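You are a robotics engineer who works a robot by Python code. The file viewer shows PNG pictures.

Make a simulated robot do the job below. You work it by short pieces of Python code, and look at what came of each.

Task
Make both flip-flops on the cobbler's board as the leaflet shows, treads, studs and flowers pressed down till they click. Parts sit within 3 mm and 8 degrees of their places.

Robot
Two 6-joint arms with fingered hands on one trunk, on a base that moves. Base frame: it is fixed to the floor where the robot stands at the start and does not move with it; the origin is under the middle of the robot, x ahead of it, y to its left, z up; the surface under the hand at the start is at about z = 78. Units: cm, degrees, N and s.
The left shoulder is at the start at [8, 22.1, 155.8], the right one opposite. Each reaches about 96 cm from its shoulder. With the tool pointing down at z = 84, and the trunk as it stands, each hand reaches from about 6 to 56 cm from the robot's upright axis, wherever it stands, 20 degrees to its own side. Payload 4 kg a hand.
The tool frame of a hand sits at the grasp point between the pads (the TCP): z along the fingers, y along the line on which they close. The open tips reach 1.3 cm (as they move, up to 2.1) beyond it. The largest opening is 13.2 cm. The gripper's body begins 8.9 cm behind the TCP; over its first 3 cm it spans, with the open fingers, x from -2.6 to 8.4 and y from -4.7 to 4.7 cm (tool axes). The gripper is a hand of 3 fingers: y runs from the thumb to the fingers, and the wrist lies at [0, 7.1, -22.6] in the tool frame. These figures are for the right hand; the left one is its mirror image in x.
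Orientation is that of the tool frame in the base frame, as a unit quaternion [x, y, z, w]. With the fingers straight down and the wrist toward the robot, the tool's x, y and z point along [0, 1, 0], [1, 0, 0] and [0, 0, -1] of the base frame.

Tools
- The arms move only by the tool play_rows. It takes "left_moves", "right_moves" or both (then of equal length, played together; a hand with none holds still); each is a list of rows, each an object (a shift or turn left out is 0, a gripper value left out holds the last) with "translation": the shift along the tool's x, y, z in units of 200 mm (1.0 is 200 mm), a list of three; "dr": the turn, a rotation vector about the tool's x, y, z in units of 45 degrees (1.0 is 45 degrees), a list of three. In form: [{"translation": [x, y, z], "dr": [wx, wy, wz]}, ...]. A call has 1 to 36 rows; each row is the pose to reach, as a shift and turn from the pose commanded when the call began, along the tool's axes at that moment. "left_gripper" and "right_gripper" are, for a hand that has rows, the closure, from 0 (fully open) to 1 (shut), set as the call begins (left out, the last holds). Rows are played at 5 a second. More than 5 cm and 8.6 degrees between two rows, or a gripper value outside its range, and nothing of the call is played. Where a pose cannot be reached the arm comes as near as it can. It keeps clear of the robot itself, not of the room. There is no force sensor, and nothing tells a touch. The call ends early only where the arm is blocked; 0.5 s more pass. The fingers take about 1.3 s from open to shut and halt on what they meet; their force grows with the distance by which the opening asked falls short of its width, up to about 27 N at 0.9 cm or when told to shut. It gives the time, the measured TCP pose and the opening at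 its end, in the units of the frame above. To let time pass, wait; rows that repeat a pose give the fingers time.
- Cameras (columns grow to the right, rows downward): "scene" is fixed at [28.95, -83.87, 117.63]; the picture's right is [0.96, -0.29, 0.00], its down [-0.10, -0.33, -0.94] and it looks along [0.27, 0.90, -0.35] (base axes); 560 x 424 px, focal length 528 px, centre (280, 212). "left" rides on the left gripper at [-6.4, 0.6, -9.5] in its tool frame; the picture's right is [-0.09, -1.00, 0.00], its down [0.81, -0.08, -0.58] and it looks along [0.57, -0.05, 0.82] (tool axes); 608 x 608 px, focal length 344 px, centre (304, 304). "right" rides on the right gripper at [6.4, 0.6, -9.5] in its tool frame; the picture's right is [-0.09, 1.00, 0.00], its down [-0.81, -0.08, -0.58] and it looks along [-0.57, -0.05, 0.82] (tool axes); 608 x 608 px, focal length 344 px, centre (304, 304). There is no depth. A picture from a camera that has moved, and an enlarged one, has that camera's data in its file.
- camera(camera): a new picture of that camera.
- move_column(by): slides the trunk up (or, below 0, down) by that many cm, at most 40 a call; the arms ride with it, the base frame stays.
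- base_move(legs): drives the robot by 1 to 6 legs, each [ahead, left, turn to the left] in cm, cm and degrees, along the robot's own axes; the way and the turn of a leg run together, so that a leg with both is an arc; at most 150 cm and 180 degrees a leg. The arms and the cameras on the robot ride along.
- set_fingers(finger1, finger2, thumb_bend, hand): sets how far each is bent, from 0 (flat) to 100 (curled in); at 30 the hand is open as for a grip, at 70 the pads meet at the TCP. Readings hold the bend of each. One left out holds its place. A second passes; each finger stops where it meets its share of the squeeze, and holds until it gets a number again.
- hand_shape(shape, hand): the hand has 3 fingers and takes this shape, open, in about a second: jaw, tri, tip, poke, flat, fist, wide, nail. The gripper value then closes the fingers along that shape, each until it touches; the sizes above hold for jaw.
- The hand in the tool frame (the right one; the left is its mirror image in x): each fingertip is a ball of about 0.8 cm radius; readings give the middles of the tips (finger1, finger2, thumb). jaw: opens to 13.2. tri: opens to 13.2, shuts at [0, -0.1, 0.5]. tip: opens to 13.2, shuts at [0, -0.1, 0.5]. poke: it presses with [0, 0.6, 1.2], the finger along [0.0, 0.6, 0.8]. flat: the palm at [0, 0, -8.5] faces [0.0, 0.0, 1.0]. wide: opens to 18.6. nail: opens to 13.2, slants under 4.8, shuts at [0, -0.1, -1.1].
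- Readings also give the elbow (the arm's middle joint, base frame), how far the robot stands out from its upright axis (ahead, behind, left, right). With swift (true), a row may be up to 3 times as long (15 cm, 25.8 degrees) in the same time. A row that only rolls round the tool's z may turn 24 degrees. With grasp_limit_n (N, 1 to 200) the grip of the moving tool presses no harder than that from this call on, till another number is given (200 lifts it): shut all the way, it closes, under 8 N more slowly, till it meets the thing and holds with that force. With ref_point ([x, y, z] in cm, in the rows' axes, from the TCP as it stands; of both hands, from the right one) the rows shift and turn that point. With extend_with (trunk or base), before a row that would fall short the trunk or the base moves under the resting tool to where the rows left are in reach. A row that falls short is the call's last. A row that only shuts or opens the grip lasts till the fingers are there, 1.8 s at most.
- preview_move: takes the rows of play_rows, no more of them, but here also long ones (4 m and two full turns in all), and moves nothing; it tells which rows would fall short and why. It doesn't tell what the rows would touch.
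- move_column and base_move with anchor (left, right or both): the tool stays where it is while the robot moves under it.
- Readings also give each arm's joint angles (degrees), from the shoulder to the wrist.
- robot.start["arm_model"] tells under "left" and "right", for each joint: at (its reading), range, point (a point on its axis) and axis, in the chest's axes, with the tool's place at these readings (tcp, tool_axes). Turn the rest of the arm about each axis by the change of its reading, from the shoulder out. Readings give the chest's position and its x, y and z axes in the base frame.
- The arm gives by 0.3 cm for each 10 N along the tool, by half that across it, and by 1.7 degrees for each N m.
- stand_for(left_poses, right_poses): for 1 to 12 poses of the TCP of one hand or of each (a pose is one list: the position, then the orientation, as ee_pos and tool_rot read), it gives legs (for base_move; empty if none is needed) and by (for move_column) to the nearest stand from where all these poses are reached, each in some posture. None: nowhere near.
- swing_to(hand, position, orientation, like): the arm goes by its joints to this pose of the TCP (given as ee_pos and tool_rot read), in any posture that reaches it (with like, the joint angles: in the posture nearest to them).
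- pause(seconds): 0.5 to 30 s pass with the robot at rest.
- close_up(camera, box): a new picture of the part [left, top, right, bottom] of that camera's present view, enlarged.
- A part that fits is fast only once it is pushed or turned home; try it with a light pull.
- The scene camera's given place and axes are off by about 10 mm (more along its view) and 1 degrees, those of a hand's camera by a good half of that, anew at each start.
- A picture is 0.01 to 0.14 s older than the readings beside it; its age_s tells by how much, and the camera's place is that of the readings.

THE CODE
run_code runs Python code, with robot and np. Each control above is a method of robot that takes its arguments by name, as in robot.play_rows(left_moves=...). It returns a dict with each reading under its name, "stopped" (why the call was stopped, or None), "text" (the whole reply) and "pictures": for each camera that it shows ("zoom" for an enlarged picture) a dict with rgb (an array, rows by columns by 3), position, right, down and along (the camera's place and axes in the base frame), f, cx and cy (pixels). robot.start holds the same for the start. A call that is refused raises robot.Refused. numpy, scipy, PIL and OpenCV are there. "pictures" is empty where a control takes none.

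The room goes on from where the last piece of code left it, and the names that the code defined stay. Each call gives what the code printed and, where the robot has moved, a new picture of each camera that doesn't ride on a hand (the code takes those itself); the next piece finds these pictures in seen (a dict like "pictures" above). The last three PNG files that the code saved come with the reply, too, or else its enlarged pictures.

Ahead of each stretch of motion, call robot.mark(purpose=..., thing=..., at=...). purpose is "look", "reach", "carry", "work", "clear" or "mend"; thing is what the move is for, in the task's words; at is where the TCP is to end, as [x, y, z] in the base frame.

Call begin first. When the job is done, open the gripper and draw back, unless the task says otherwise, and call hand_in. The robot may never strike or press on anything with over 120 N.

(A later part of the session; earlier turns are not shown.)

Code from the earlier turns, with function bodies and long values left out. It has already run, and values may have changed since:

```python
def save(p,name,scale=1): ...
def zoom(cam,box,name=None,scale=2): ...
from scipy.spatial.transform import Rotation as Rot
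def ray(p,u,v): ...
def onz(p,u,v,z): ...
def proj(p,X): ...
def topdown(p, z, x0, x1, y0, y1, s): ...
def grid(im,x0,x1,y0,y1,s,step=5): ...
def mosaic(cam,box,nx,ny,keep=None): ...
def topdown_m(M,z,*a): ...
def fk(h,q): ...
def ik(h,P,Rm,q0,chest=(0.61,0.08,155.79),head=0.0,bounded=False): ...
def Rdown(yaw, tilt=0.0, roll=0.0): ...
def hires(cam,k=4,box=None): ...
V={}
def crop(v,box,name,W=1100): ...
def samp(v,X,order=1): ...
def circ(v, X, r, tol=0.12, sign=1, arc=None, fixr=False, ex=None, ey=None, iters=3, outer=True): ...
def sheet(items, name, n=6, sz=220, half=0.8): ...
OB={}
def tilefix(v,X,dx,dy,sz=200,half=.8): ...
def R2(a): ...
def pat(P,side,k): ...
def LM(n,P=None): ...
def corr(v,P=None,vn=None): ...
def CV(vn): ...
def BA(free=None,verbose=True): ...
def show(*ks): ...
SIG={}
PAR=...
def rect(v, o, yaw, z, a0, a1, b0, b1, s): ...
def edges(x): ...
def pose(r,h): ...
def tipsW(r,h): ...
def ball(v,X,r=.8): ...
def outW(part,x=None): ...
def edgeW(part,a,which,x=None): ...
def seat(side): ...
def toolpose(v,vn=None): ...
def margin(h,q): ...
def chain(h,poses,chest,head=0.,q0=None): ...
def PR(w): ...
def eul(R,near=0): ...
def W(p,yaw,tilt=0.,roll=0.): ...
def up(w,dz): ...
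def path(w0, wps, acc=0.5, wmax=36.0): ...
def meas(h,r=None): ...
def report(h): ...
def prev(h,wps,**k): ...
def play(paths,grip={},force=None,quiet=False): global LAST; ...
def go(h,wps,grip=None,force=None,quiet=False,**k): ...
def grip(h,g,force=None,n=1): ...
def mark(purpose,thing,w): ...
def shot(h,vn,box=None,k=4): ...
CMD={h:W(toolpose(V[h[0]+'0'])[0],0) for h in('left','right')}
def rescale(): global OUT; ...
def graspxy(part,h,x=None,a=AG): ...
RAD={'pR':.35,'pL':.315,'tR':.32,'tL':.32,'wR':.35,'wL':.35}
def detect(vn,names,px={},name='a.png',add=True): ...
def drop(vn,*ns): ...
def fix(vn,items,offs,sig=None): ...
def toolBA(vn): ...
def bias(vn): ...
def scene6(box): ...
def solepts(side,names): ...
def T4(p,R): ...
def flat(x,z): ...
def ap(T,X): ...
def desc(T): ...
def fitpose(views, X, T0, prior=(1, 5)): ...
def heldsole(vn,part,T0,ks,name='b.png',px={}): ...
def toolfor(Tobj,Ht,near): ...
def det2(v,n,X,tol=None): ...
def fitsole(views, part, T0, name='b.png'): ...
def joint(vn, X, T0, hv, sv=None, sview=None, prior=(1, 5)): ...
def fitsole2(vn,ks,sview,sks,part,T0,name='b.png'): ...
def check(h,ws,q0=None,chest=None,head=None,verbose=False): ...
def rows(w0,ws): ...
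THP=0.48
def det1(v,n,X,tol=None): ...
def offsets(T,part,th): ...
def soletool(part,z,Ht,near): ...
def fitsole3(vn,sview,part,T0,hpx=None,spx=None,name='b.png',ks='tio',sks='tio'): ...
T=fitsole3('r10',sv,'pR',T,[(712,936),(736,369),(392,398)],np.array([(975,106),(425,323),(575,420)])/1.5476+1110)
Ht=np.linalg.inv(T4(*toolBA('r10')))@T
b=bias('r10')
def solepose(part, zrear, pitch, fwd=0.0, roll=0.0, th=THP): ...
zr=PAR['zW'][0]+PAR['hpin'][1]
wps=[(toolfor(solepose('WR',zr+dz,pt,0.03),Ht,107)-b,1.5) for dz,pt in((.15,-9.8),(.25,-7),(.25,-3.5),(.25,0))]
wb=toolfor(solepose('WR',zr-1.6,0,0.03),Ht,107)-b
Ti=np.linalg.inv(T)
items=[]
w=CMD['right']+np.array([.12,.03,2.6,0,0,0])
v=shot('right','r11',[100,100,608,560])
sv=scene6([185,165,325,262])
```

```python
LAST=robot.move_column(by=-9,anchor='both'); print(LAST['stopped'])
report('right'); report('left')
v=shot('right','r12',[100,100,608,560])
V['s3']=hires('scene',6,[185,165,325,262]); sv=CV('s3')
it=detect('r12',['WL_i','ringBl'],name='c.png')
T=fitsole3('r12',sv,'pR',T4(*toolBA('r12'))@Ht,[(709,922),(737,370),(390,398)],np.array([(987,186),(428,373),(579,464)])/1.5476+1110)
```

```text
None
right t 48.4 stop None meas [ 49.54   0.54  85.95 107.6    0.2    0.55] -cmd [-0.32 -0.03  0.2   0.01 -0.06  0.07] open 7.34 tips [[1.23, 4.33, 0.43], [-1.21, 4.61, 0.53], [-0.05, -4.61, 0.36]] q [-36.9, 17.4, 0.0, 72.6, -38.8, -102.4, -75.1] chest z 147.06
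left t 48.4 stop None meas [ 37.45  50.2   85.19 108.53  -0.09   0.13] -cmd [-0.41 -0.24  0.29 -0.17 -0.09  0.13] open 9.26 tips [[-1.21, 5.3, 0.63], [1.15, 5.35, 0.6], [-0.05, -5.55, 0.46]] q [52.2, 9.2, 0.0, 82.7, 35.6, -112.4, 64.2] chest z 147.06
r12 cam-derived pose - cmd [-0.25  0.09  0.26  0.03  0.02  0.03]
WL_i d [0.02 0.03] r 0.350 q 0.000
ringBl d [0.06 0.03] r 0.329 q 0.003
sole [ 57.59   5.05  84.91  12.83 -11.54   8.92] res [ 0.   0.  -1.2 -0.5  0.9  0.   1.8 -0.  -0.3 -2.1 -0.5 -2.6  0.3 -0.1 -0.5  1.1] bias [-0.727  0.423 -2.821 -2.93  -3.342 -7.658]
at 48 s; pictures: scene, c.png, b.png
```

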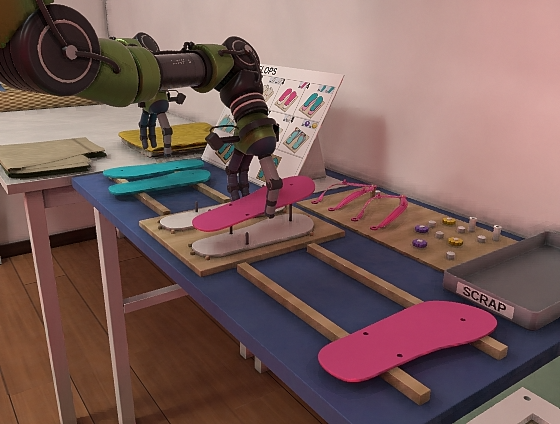

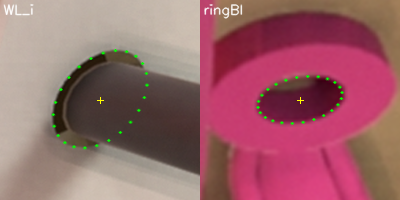

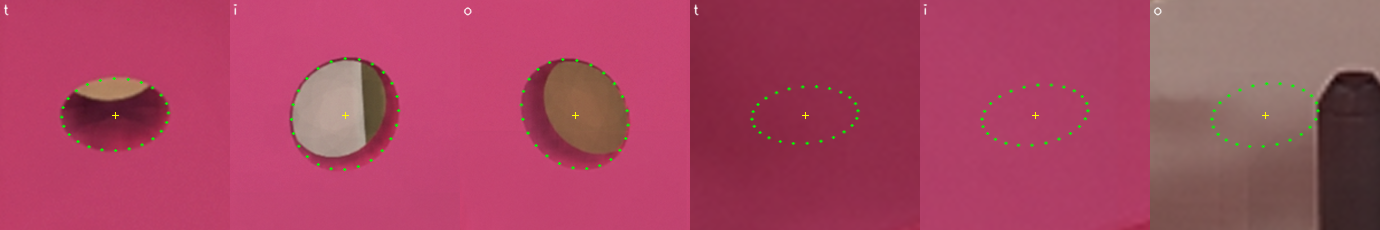

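```python
def retire(part,new):
    PAR[new]=PAR[part].copy()
    for (vn,n) in list(OB):
        if n.startswith(part+'_'):
            OB[vn,new+n[len(part):]]=OB.pop((vn,n))
            if (vn,n) in SIG: SIG[vn,new+n[len(part):]]=SIG.pop((vn,n))
retire('WR','WR0'); PAR['e_r12']=np.zeros(6)
PAR['WR']=PAR['WR']+[-.1,.08,.4]
detect('s3',['WR_t','WR_i','WR_o'],name='a.png')
v=CV('r10')
for k,px in(('i',(728,357)),('o',(397,387))):
    z=LM('WR_'+k+'^')[2]; c=circ(v,onz(v,px[0]*2,px[1]*2,z),.115,tol=.05,sign=0,outer=False,fixr=True); OB['r10','WR_'+k+'^']=c['uv']; SIG['r10','WR_'+k+'^']=.6
BA(free=['WR']); show('WR','WR0')
T=fitsole3('r12',sv,'pR',T4(*toolBA('r12'))@Ht,[(709,922),(737,370),(390,398)],np.array([(987,186),(428,373),(579,464)])/1.5476+[1110,990])
offsets(T,'WR',THP)
```

```text
WR_t d [ 0.04 -0.03] r 0.350 q 0.011
WR_i d [0.05 0.  ] r 0.350 q 0.015
WR_o d [ 0.04 -0.01] r 0.350 q 0.007
cost 41.0 n 290
r12 rms 3.81 [('WL_i', [-0.38, -0.73]), ('ringBl', [-0.02, -0.39])]
WR [57.824  5.248 17.141] +- [0.014 0.027 0.128]
WR0 [57.896  5.211 16.781] +- None
sole [57.85  5.26 87.19 16.98 -8.3   1.1 ] res [ 0.  -0.  -0.   0.1 -0.  -0.1 -0.  -0.1  0.2  0.   0.1 -0.1 -0.1  0.   0.1  0.1] bias [-0.273  0.077  0.227  0.039 -0.011  0.03 ]
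hole bottoms - pin tips
 [[0.09 0.04 2.02]
 [0.21 0.11 2.83]
 [0.21 0.11 2.73]]
at 48 s; pictures: a.png, b.png
```

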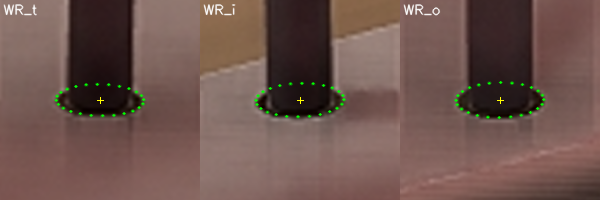

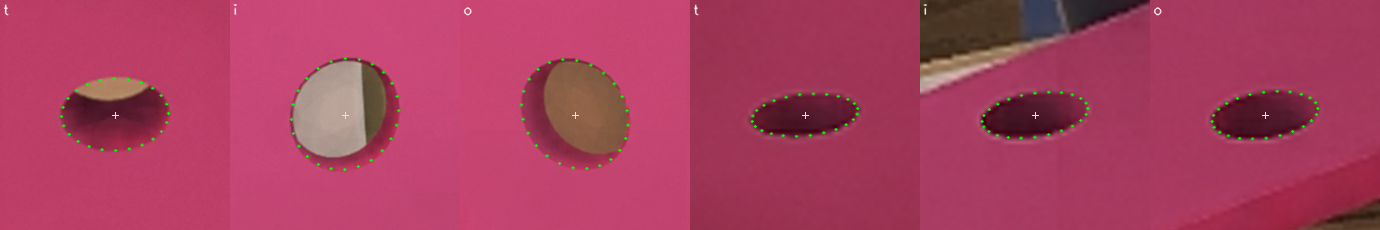

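```python
Ht=np.linalg.inv(T4(*toolBA('r12')))@T; b=bias('r12')
ztoe=PAR['zW'][0]+PAR['hpin'][0]
w=toolfor(solepose('WR',ztoe+0.45,0,0.04),Ht,107)-b
print(w-CMD['right'])
go('right',[(up(w,.7),4),(w,2)],grip=1.0,force=18,wmax=15,acc=0.4)
v=shot('right','r13',[100,100,608,560]); crop(v,[0,0,2432,2432],'a.png',1216)
sv=scene6([185,165,325,262])
it=detect('r13',['WL_i','ringBl'],name='c.png')
T=fitsole3('r13',sv,'pR',T4(*toolBA('r13'))@Ht)
offsets(T,'WR',THP)
```

```text
[-0.054 -0.039 -0.184  0.006  8.307  1.013]
right t 50.4 stop None meas [ 49.42   0.6   85.69 107.56   8.45   1.37] -cmd [-0.39  0.06  0.12 -0.05 -0.11 -0.13] open 7.24 tips [[1.23, 4.33, 0.43], [-1.21, 4.61, 0.53], [-0.1, -4.44, 0.43]] q [-36.2, 23.1, 0.0, 63.1, -37.9, -105.4, -78.6] chest z 147.07
r13 cam-derived pose - cmd [-0.28  0.02  0.16 -0.06 -0.06 -0.  ]
WL_i d [ 0.09 -0.12] r 0.350 q 0.001
ringBl d [ 0.   -0.03] r 0.470 q 0.022
sole [57.77  5.25 85.48 16.99  0.36 -0.05] res [ 0.5 -0.3 -0.2  0.7 -0.2 -0.5  1.1 -1.  -0.6  0.5 -0.6 -0.2  0.3 -0.1 -0.4  0.2] bias [-0.373  0.06   0.226 -0.212  0.064 -0.128]
hole bottoms - pin tips
 [[-0.06  0.    0.32]
 [-0.07  0.04  3.01]
 [-0.08  0.03  3.02]]
at 50 s; pictures: scene, a.png, c.png, b.png
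```

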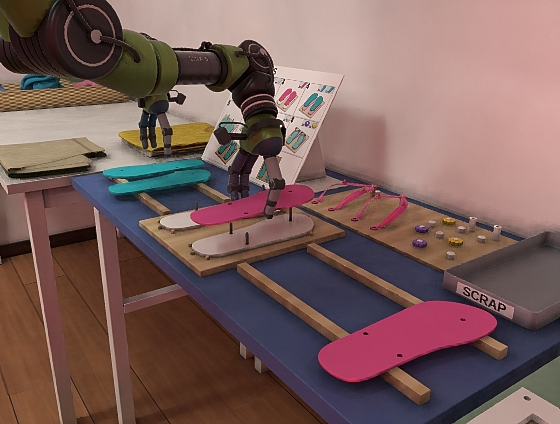

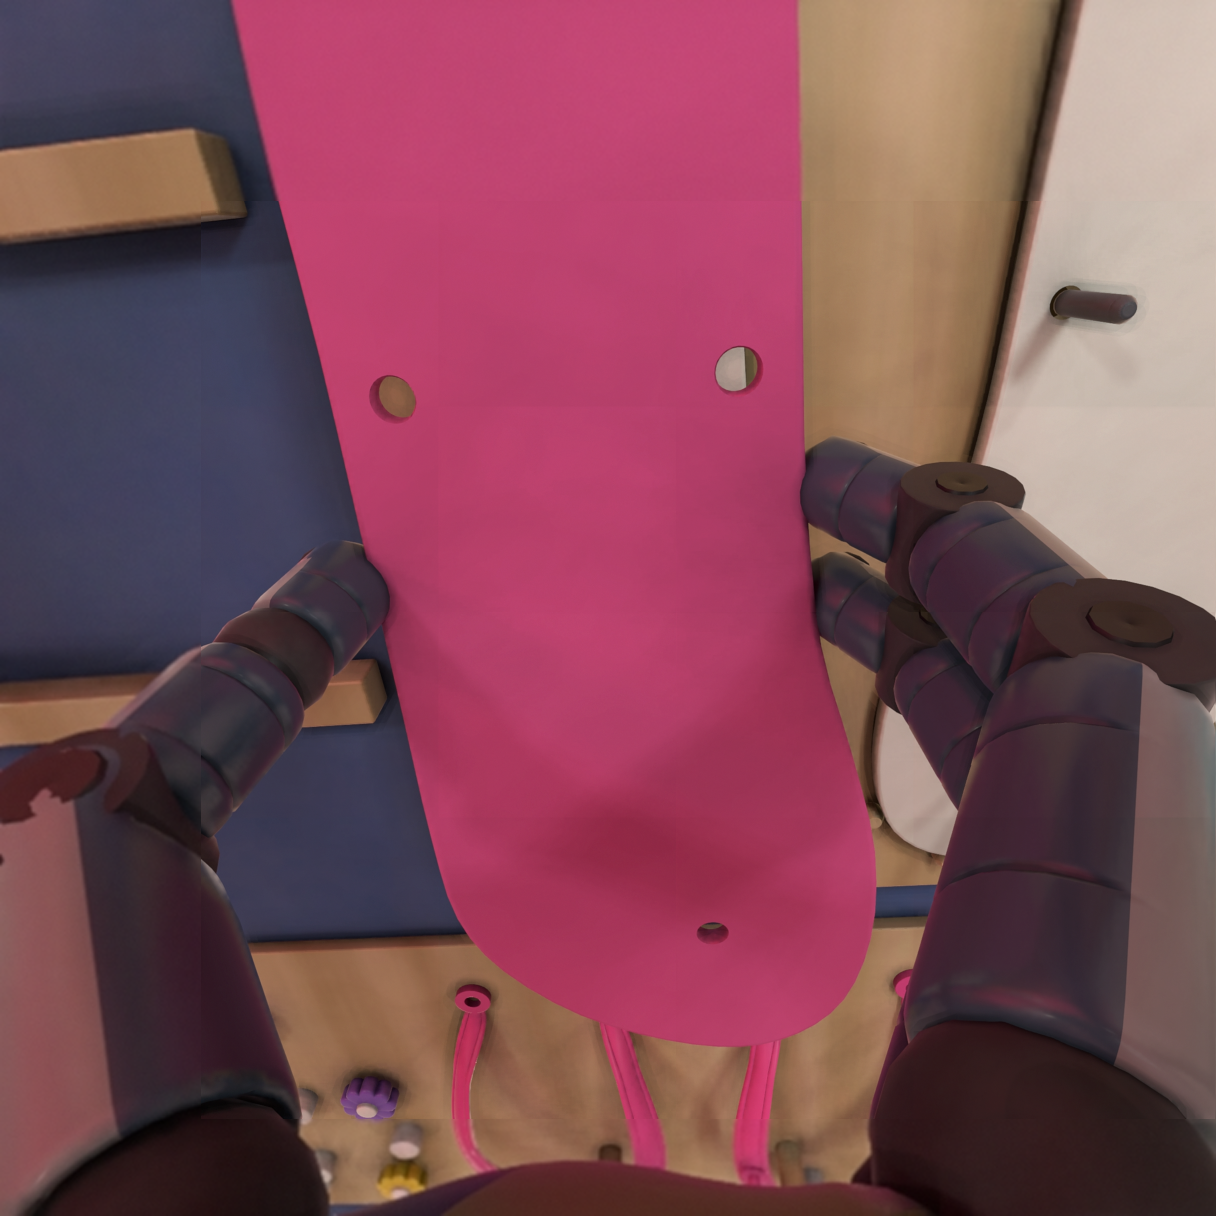

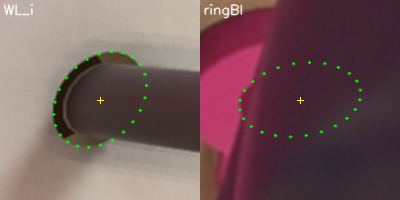

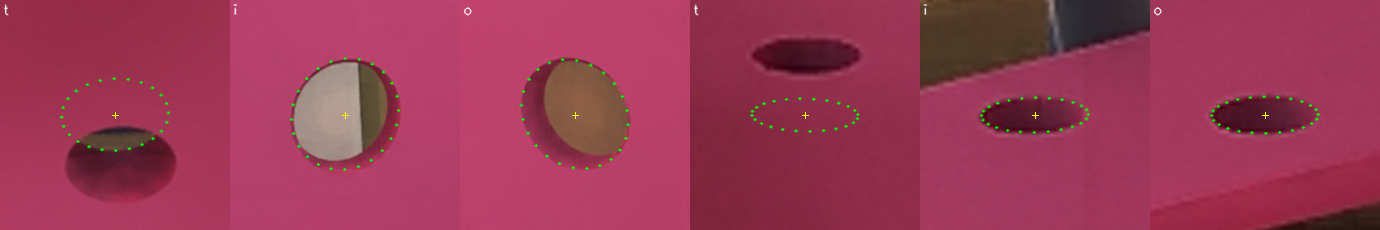

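```python
drop('r13','ringBl'); PAR['e_r13']=np.zeros(6)
it=detect('r13',['ringAr'],name='c.png')
spx=proj(sv,ap(T,solepts('R','tio'))); spx[0]=tilefix(sv,T[:3,3],0,-60,sz=230)
T=fitsole3('r13',sv,'pR',T,[(712,933),(738,369),(392,398)],spx)
offsets(T,'WR',THP)
```

```text
ringAr d [ 0.04 -0.13] r 0.325 q 0.005
sole [57.77  5.34 85.87 17.2  -1.47  0.05] res [ 0.3 -0.2  0.1  0.6 -0.3 -0.5 -0.  -0.5 -0.3  0.6  0.4 -0.1 -0.  -0.   0.1  0.1] bias [-0.352  0.121  0.197  0.015 -0.034 -0.045]
hole bottoms - pin tips
 [[-0.04  0.1   0.7 ]
 [-0.04  0.09  3.  ]
 [-0.03  0.09  2.99]]
at 50 s; pictures: c.png, b.png
```

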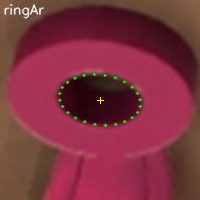

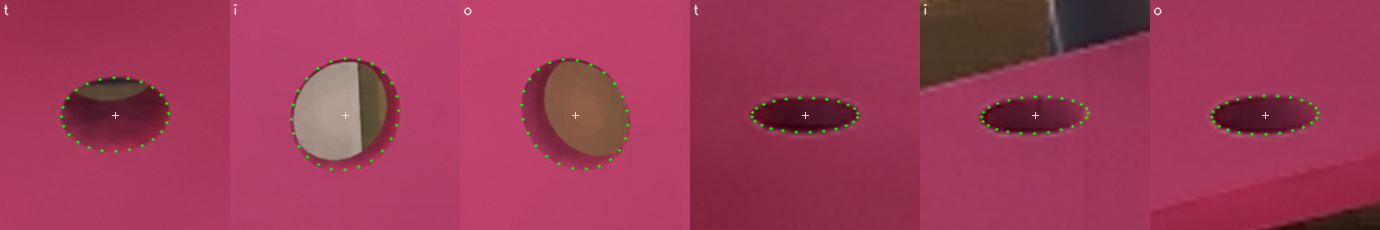

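```python
Ht=np.linalg.inv(T4(*toolBA('r13')))@T
w=CMD['right']+np.array([.09,-.085,0,0,0,0])
mark('carry','right pink layer',up(w,-4.5))
go('right',[(up(w,-.25),1.0),(up(w,-1.6),1.5)],acc=0.3)
v=shot('right','r14',[100,100,608,560]); crop(v,[0,0,2432,2432],'a.png',1216)
sv=scene6([185,175,325,262]); crop(sv,np.array([185,175,325,262])*6,'c.png',1300)
```

```text
right t 52.2 stop None meas [ 49.52   0.38  84.2  107.55   8.47   1.48] -cmd [-0.38 -0.07  0.23 -0.05 -0.09 -0.01] open 7.26 tips [[1.23, 4.33, 0.43], [-1.21, 4.61, 0.53], [-0.1, -4.44, 0.43]] q [-35.9, 23.9, 0.0, 59.3, -37.5, -102.8, -76.9] chest z 147.07
r14 cam-derived pose - cmd [-0.21  0.03  0.21 -0.09 -0.01  0.05]
at 52 s; pictures: scene, a.png, c.png
```

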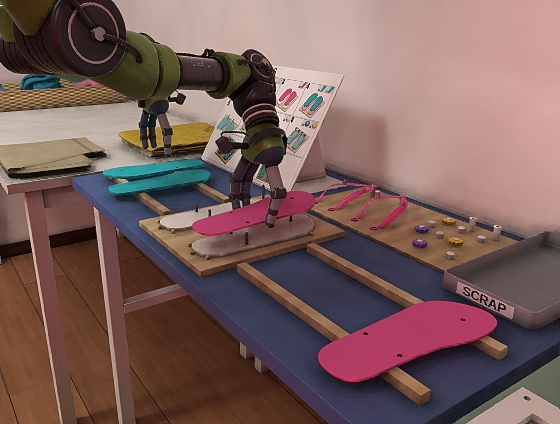

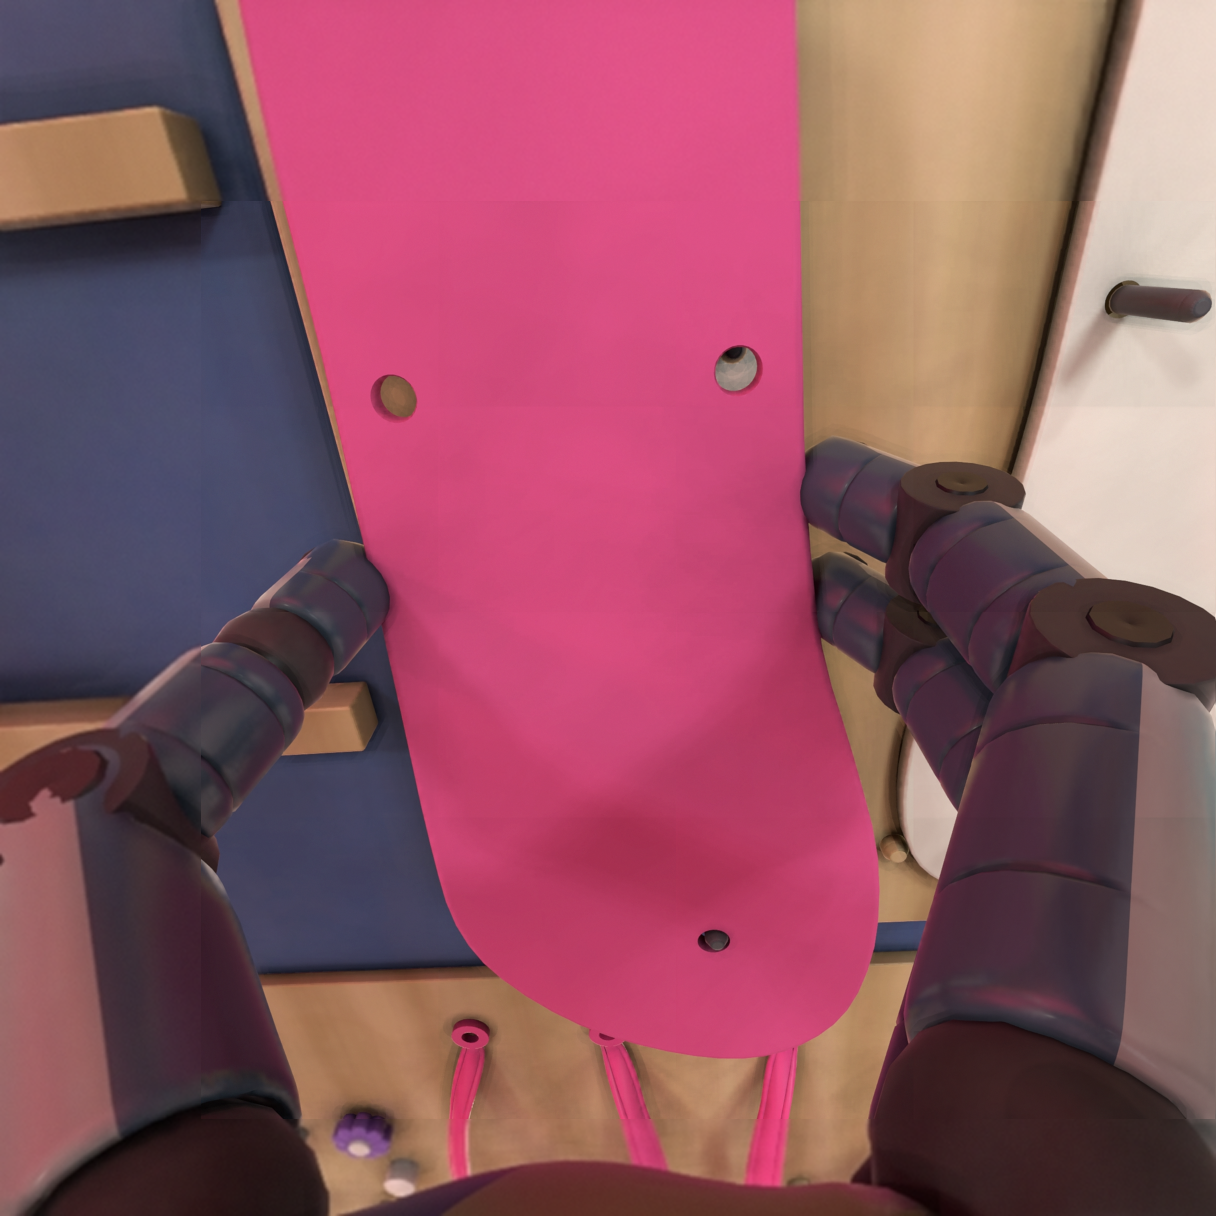

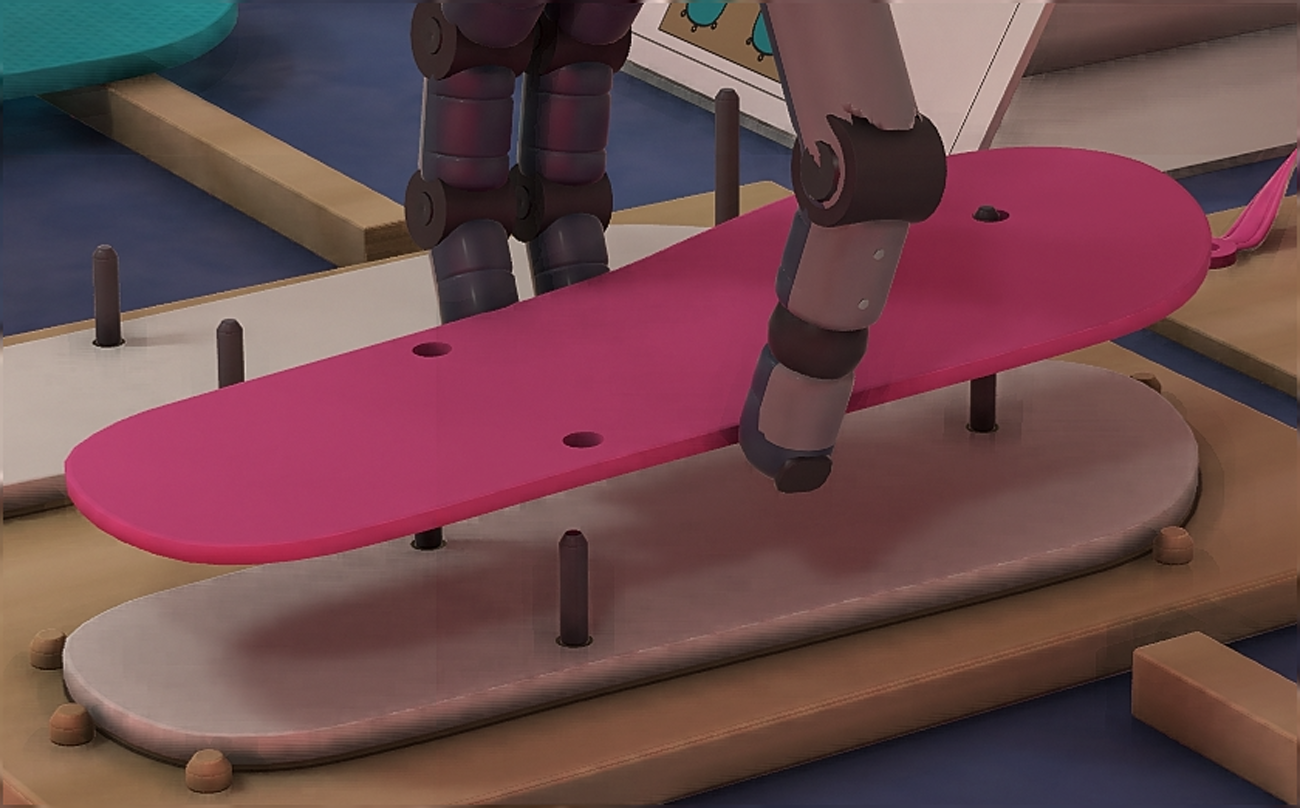

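```python
V['s4']=hires('scene',6,[185,175,325,262]); sv=CV('s4')
retire('WR','WR1')
it=detect('r14',['WL_i','ringAr','gL2'],name='c.png')
it=detect('s4',['WR_t','WR_o'],name='a.png')
# tip of the outer heel pin and of the toe pin in the scene
OB['s4','WR_o^']=np.array([573.5,532])/1.5476+[1110,1050]; SIG['s4','WR_o^']=.25
OB['s4','WR_t^']=np.array([986,207.5])/1.5476+[1110,1050]; SIG['s4','WR_t^']=.25
BA(free=['e_r14']); v=CV('r14')
c=circ(v,onz(v,735*2,352*2,LM('WR_i^')[2]),.115,tol=.05,sign=0,outer=False,fixr=True); OB['r14','WR_i^']=c['uv']; SIG['r14','WR_i^']=.4
c2=circ(v,onz(v,715*2,942*2,LM('WR_t^')[2]),.115,tol=.05,sign=0,outer=False,fixr=True); OB['r14','WR_t^']=c2['uv']; SIG['r14','WR_t^']=.6
sheet([('i',v,c),('t',v,c2)],'a.png',2,420,.6)
BA(free=['WR','e_r14']); show('WR','WR1')
spx=np.array([(991,215),(431,349),(582,440)])/1.5476+[1110,1050]
T=fitsole3('r14',sv,'pR',T,[(714,941),(738,369),(394,398)],spx)
offsets(T,'WR',THP)
```

```text
WL_i d [ 0.05 -0.03] r 0.350 q 0.002
ringAr d [-0.02 -0.03] r 0.324 q 0.007
gL2 d [ 0.   -0.05] r 0.249 q 0.004
WR_t d [ 0.06 -0.07] r 0.350 q 0.016
WR_o d [-0.02  0.06] r 0.350 q 0.010
cost 32.8 n 308
s4 rms 1.53 [('WR_t', [-0.39, -0.09])]
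cost 31.9 n 312
r14 rms 1.25 [('WR_t^', [0.25, 2.14])]
WR [57.907  5.203 16.496] +- [0.013 0.021 0.099]
WR1 [57.824  5.248 17.141] +- None
sole [57.96  5.16 84.53 17.16 -2.52  0.39] res [-0.2 -0.  -0.  -0.3  0.1  0.4  0.  -0.2 -0.5 -0.2 -0.2  0.1 -0.2  0.1  0.2 -0.3 -0.   0.2  0.1 -1.7  0.4  3.5] bias [-0.249  0.033  0.255 -0.027 -0.004 -0.003]
hole bottoms - pin tips
 [[ 0.07 -0.03 -0.63]
 [ 0.12 -0.17  1.43]
 [ 0.18 -0.15  1.4 ]]
at 52 s; pictures: c.png, a.png, b.png
```

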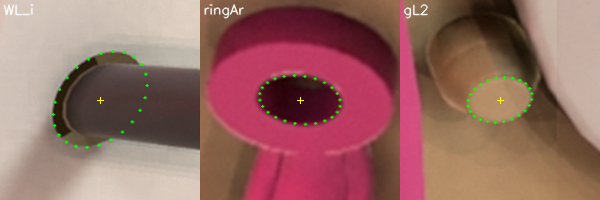

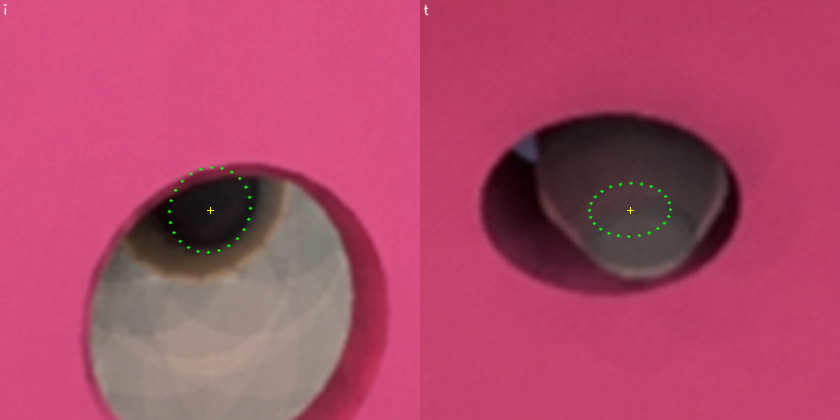

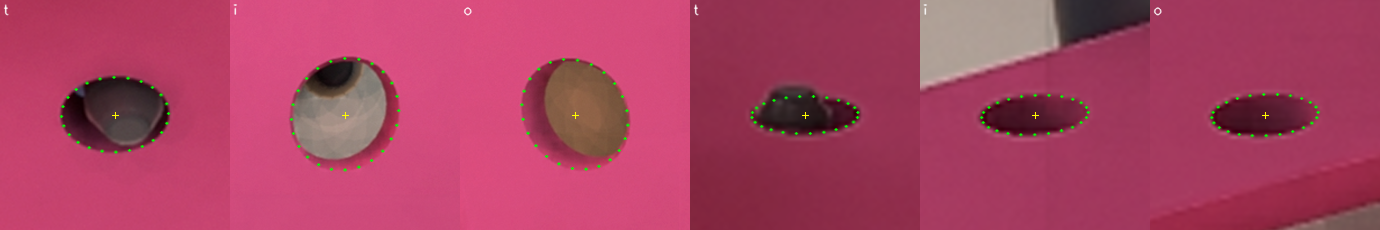

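```python
Ht=np.linalg.inv(T4(*toolBA('r14')))@T; b=bias('r14')
zr=PAR['zW'][0]+PAR['hpin'][1]
w=toolfor(solepose('WR',zr+0.6,-1.5,0.02),Ht,107)-b; print(w-CMD['right'])
go('right',[(w,1.5),(up(w,-1.6),1.5)],acc=0.3)
v=shot('right','r15',[100,100,608,560]); crop(v,[0,0,2432,2432],'a.png',1216)
sv=scene6([185,185,325,262]); crop(sv,np.array([185,185,325,262])*6,'c.png',1300)
```

```text
[-0.096  0.139 -0.875 -0.738  1.026  0.391]
right t 54.5 stop None meas [ 49.37   0.74  81.56 106.91   9.72   2.16] -cmd [-0.43  0.15  0.07  0.04  0.13  0.27] open 7.26 tips [[1.23, 4.33, 0.43], [-1.21, 4.61, 0.53], [-0.1, -4.44, 0.43]] q [-36.2, 26.8, 0.0, 50.0, -36.9, -99.3, -73.1] chest z 147.07
r15 cam-derived pose - cmd [-0.25  0.05  0.28  0.16  0.01  0.26]
at 54 s; pictures: scene, a.png, c.png
```

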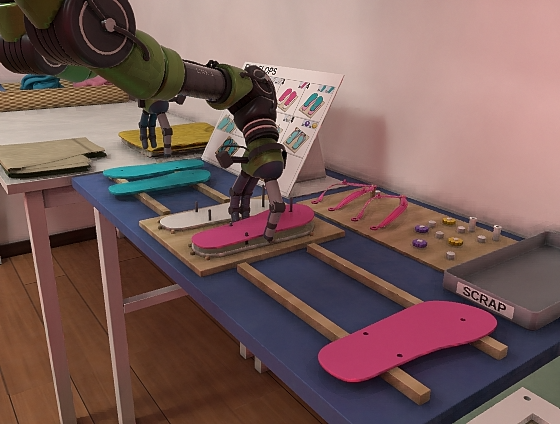

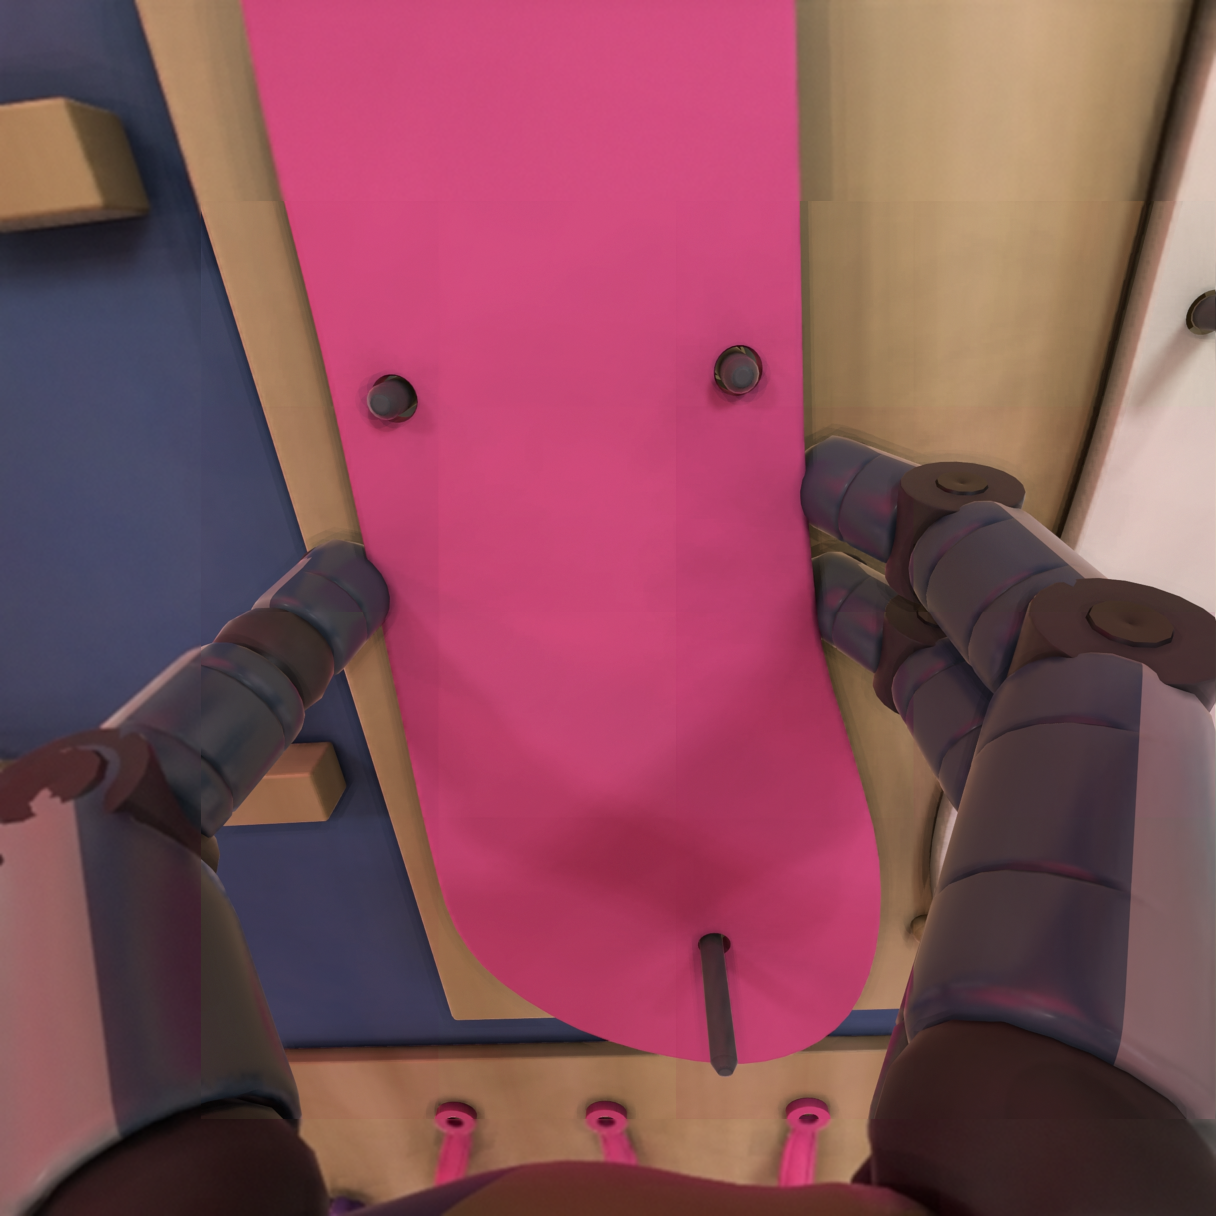

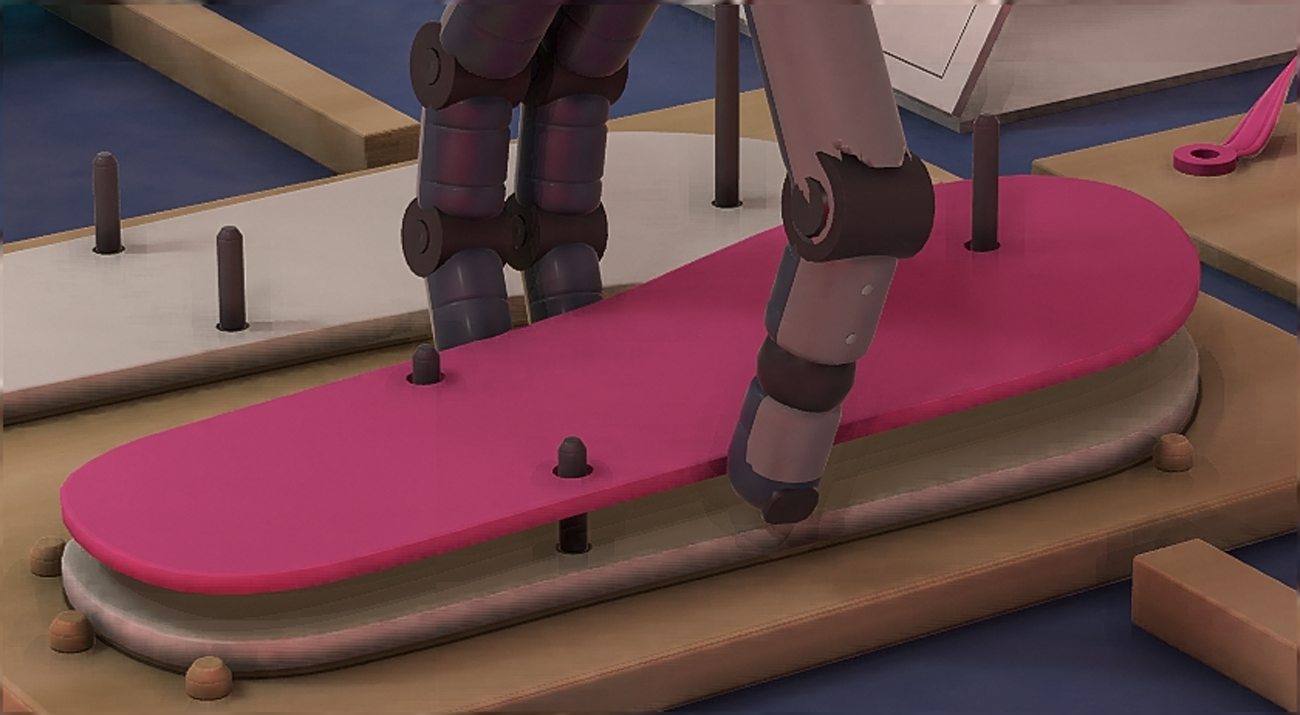

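```python
w=up(CMD['right'],-0.4)
go('right',[(w,2)],acc=0.2,quiet=True)
mark('clear','right pink layer',w)
grip('right',0.29)
V['s5']=hires('scene',6,[185,185,325,262]); sv=CV('s5'); crop(sv,np.array([185,185,325,262])*6,'c.png',1300)
```

```text
right t 56.3 stop None meas [ 49.37   0.57  81.13 107.02   9.72   2.15] -cmd [-0.43 -0.02  0.04  0.16  0.13  0.26] open 9.25 tips [[1.2, 5.48, 0.43], [-1.19, 5.6, 0.48], [0.01, -5.57, 0.34]] q [-36.3, 27.0, 0.0, 49.0, -36.8, -98.6, -72.6] chest z 147.07
at 56 s; pictures: scene, c.png
```

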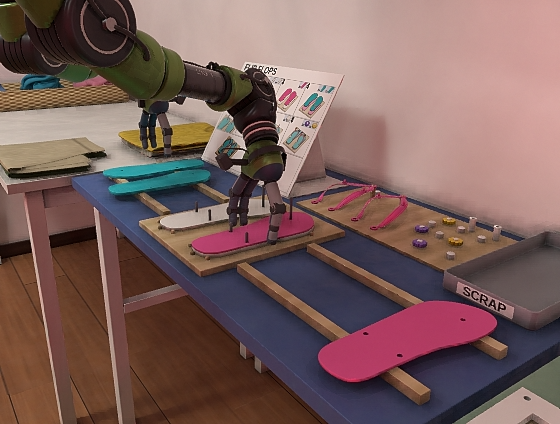

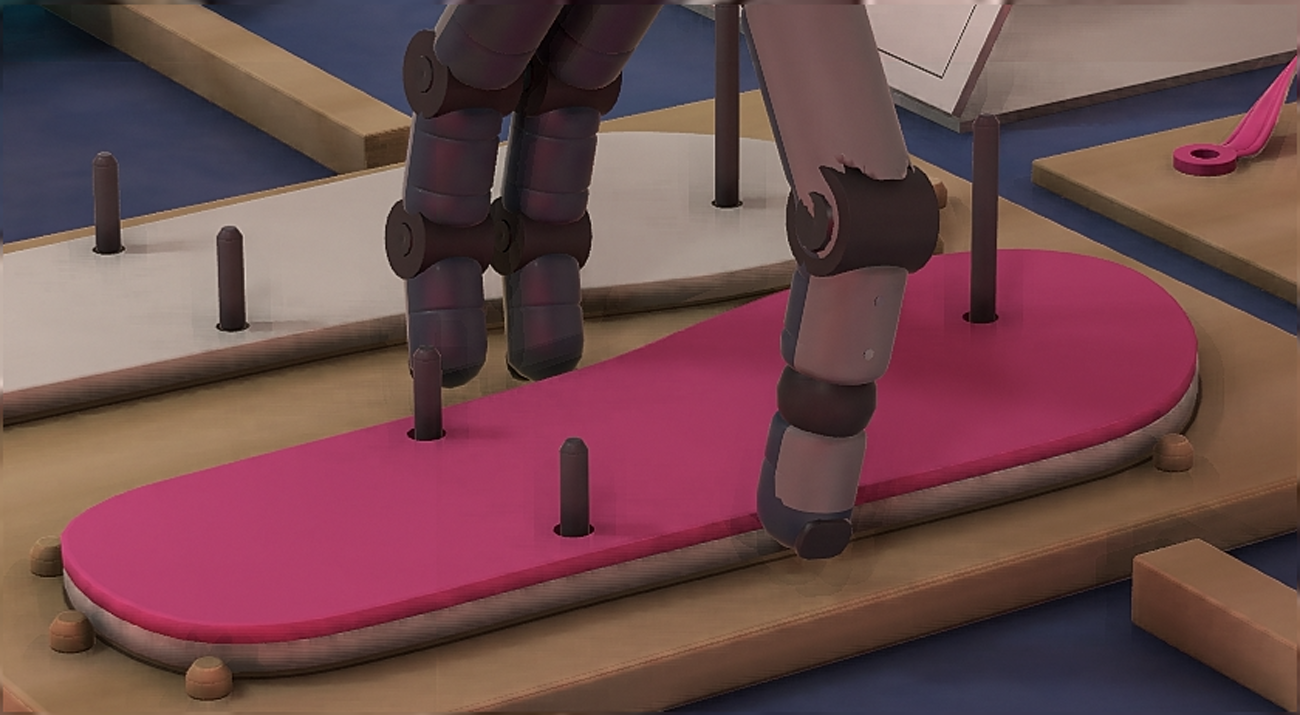

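```python
BM={'right':np.array([-.26,.08,.2,0,0,0]),'left':np.array([-.29,-.13,.2,0,0,0])}
g,yaw,wd=graspxy('pL','right'); gw=W([*g,PAR['zp'][0]-0.21+0.47],yaw); gc=gw-BM['right']
c0=CMD['right'].copy(); w1=up(c0,4.2); w1[4:]*=.6
wps=[(w1,8),(up(gc,5),17),(up(gc,1.5),9),(gc,4)]
print(path(c0,wps)[:,:3].round(1).tolist())
if prev('right',wps):
    mark('reach','left pink layer',gw)
    go('right',wps)
    v=shot('right','r16',[100,100,608,560]); crop(v,[0,0,2432,2432],'a.png',1216)
    it=detect('r16',['pL_t','pL_i','pL_o'],name='b.png'); BA(free=['e_r16']); print(bias('r16'))
    p,R=toolBA('r16'); Tp=p+np.array(LAST['right_fingertips'])@R.T; print(Tp,[round(np.linalg.norm(outW('pL')-t[:2],axis=1).min(),2) for t in Tp])
```

```text
[[49.8, 0.6, 81.4], [49.8, 0.6, 82.4], [49.8, 0.5, 83.8], [50.1, -0.7, 84.8], [50.7, -3.0, 85.2], [51.6, -6.3, 85.2], [52.4, -9.5, 85.2], [53.2, -12.8, 85.1], [54.1, -16.1, 85.1], [54.9, -19.3, 85.1], [55.8, -22.6, 85.0], [56.6, -25.9, 85.0], [57.4, -29.1, 84.9], [58.2, -32.3, 84.8], [58.8, -34.4, 84.2], [59.0, -35.3, 82.9], [59.0, -35.3, 81.5], [59.0, -35.3, 80.5], [59.0, -35.3, 80.0], [59.0, -35.3, 79.9]]
20 rows; every row is in reach
right t 60.7 stop None meas [ 58.64 -35.3   80.05 108.53   0.09  -0.13] -cmd [-0.38  0.04  0.18 -0.06  0.09 -0.13] open 9.24 tips [[1.2, 5.48, 0.43], [-1.19, 5.6, 0.48], [0.01, -5.57, 0.34]] q [7.8, 19.1, 0.0, 60.1, -39.4, -64.9, -103.8] chest z 147.0
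r16 cam-derived pose - cmd [-0.17  0.04  0.11  0.11  0.09 -0.06]
pL_t d [0.03 0.01] r 0.343 q 0.005
pL_i d [0.04 0.01] r 0.343 q 0.001
pL_o d [ 0.04 -0.02] r 0.343 q 0.001
cost 32.7 n 318
r14 rms 1.25 [('WR_t^', [0.26, 2.1])]
[-0.219  0.038  0.147  0.037  0.222 -0.073]
[[ 55.908 -30.492  79.599]
 [ 58.134 -29.615  79.54 ]
 [ 60.566 -40.583  79.67 ]] [np.float64(1.51), np.float64(1.58), np.float64(1.66)]
at 61 s; pictures: scene, a.png, b.png
```

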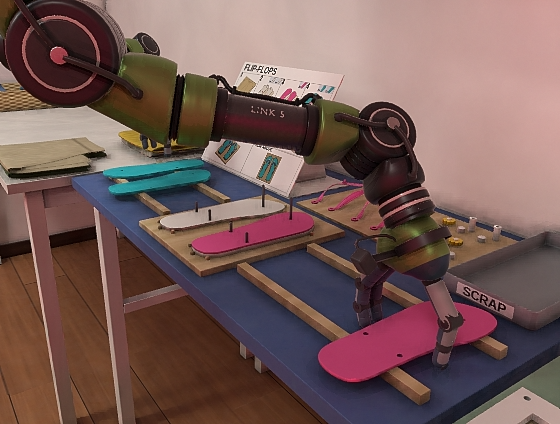

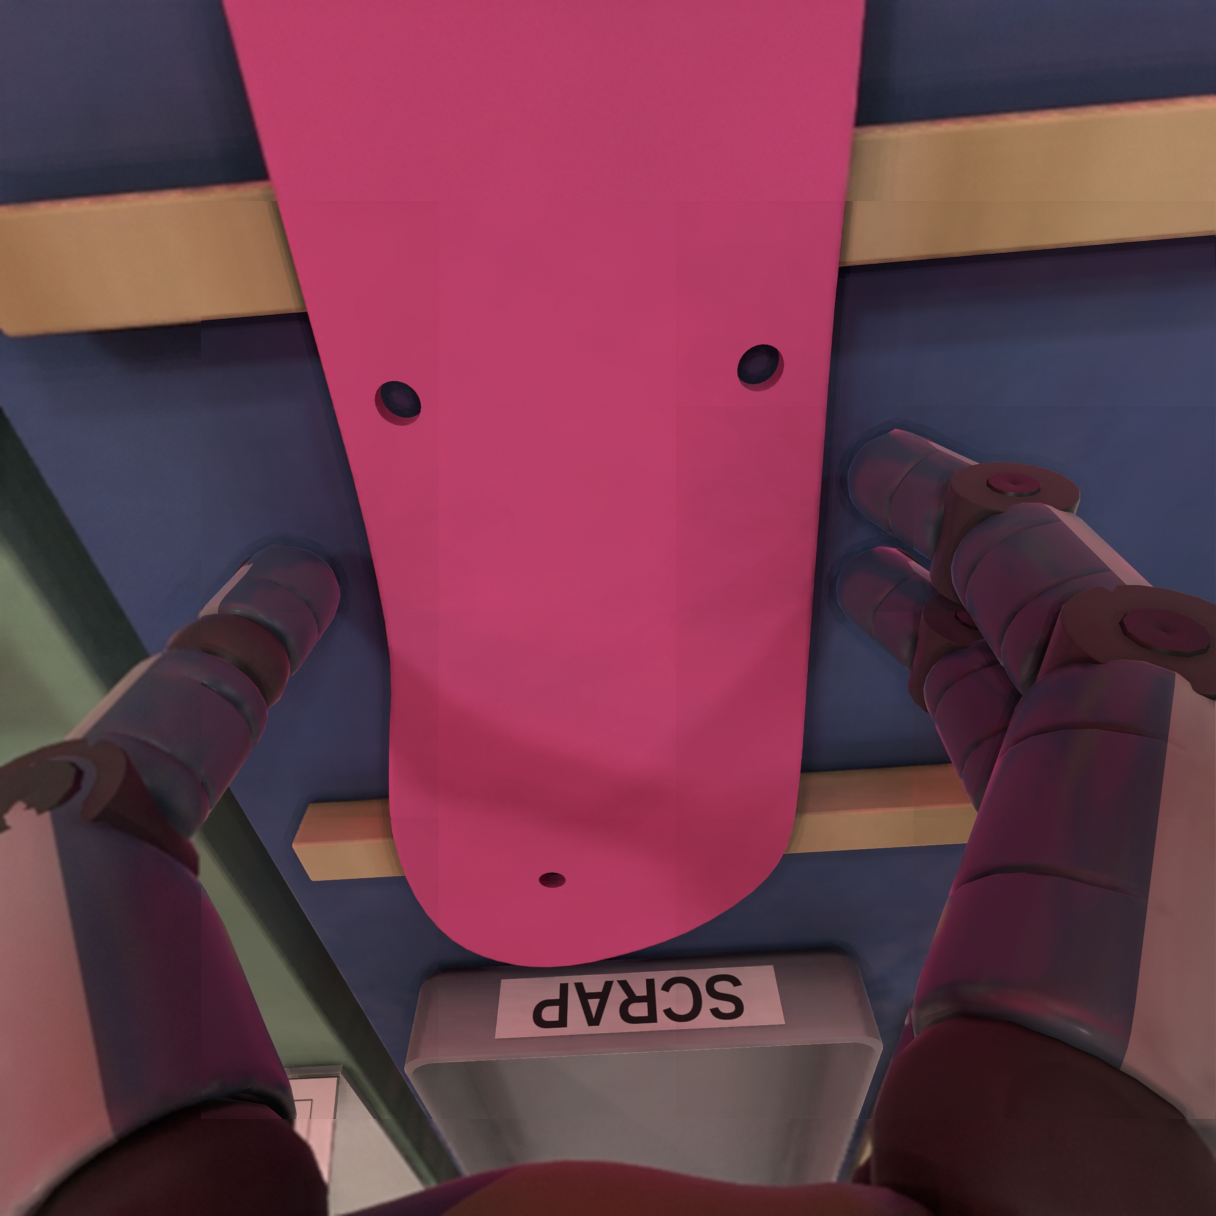

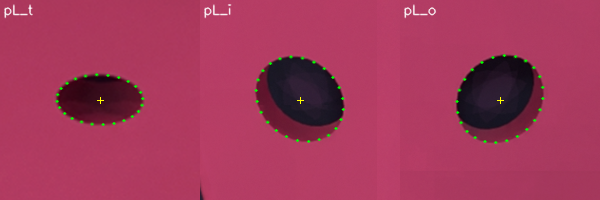

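```python
drop('r14','WR_t^')
grip('right',1.0,force=22)
v=shot('right','r17',[150,150,450,456])
T=fitsole3('r17',None,'pL',flat(PAR['pL'],PAR['zp'][0]))
Ht=np.linalg.inv(T4(*toolBA('r17')))@T
w=toolfor(solepose('WL',ztoe+0.55,0,0.06),Ht,107)-BM['right']; print(w)
c0=CMD['right'].copy()
wm=c0*.7+w*.3; wm[2]=w[2]+1.3
wps=[(up(c0,3.0),7),(wm,16),(w*[1,1,1,1,1,1]+[0.9,-3,1.3,0,0,0],18),(up(w,1.3),7),(w,2)]
ws=path(c0,wps); print(ws[:,:3].round(1).tolist()); check('right',ws)
if abs(desc(T)[4])<1 and prev('right',wps):
    mark('carry','left pink layer',up(w,-4.7))
    go('right',wps)
    v=shot('right','r18'); crop(v,[0,0,2432,2432],'a.png',1216)
    sv=scene6([150,150,295,245]); crop(sv,np.array([150,150,295,245])*6,'c.png',1305)
```

```text
right t 62.0 stop None meas [ 58.64 -35.3   80.04 108.53   0.09  -0.13] -cmd [-0.38  0.04  0.17 -0.06  0.09 -0.13] open 7.27 tips [[1.13, 4.71, 0.47], [-1.26, 4.69, 0.44], [-0.02, -4.47, 0.33]] q [7.8, 19.1, 0.0, 60.2, -39.4, -64.9, -103.8] chest z 147.0
r17 cam-derived pose - cmd [-0.17  0.05  0.1   0.11  0.06 -0.07]
sole [ 68.28 -34.03  79.83  19.26  -0.08  -0.28] res [ 0.  0. -0. -0. -0.  0.] bias [-0.175  0.05   0.102  0.109  0.063 -0.065]
[ 45.863  13.202  85.682 107.651   0.147  -0.346]
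[[59.0, -35.3, 80.2], [59.0, -35.3, 81.0], [58.9, -34.9, 82.2], [58.5, -33.3, 83.3], [57.7, -30.6, 84.2], [56.9, -27.6, 85.0], [56.1, -24.7, 85.9], [55.3, -21.6, 86.6], [54.4, -18.3, 86.9], [53.5, -14.9, 87.0], [52.6, -11.4, 87.0], [51.6, -8.0, 87.0], [50.7, -4.5, 87.0], [49.8, -1.0, 87.0], [48.8, 2.4, 87.0], [47.9, 5.9, 87.0], [47.1, 8.9, 87.0], [46.5, 11.1, 87.0], [46.1, 12.4, 86.9], [45.9, 13.0, 86.7], [45.9, 13.2, 86.4], [45.9, 13.2, 86.0], [45.9, 13.2, 85.8], [45.9, 13.2, 85.7]]
min margin 9 max err 0.00 max step 4
24 rows; every row is in reach
right t 67.3 stop None meas [ 45.55  13.29  85.71 107.72   0.17  -0.37] -cmd [-0.31  0.09  0.03  0.07  0.03 -0.03] open 7.27 tips [[1.21, 4.59, 0.54], [-1.26, 4.69, 0.44], [-0.02, -4.47, 0.33]] q [-49.8, 28.2, 0.0, 56.0, -34.0, -105.0, -60.6] chest z 146.94
r18 cam-derived pose - cmd [-0.29  0.08  0.08 -0.   -0.12 -0.02]
at 67 s; pictures: scene, b.png, a.png, c.png
```

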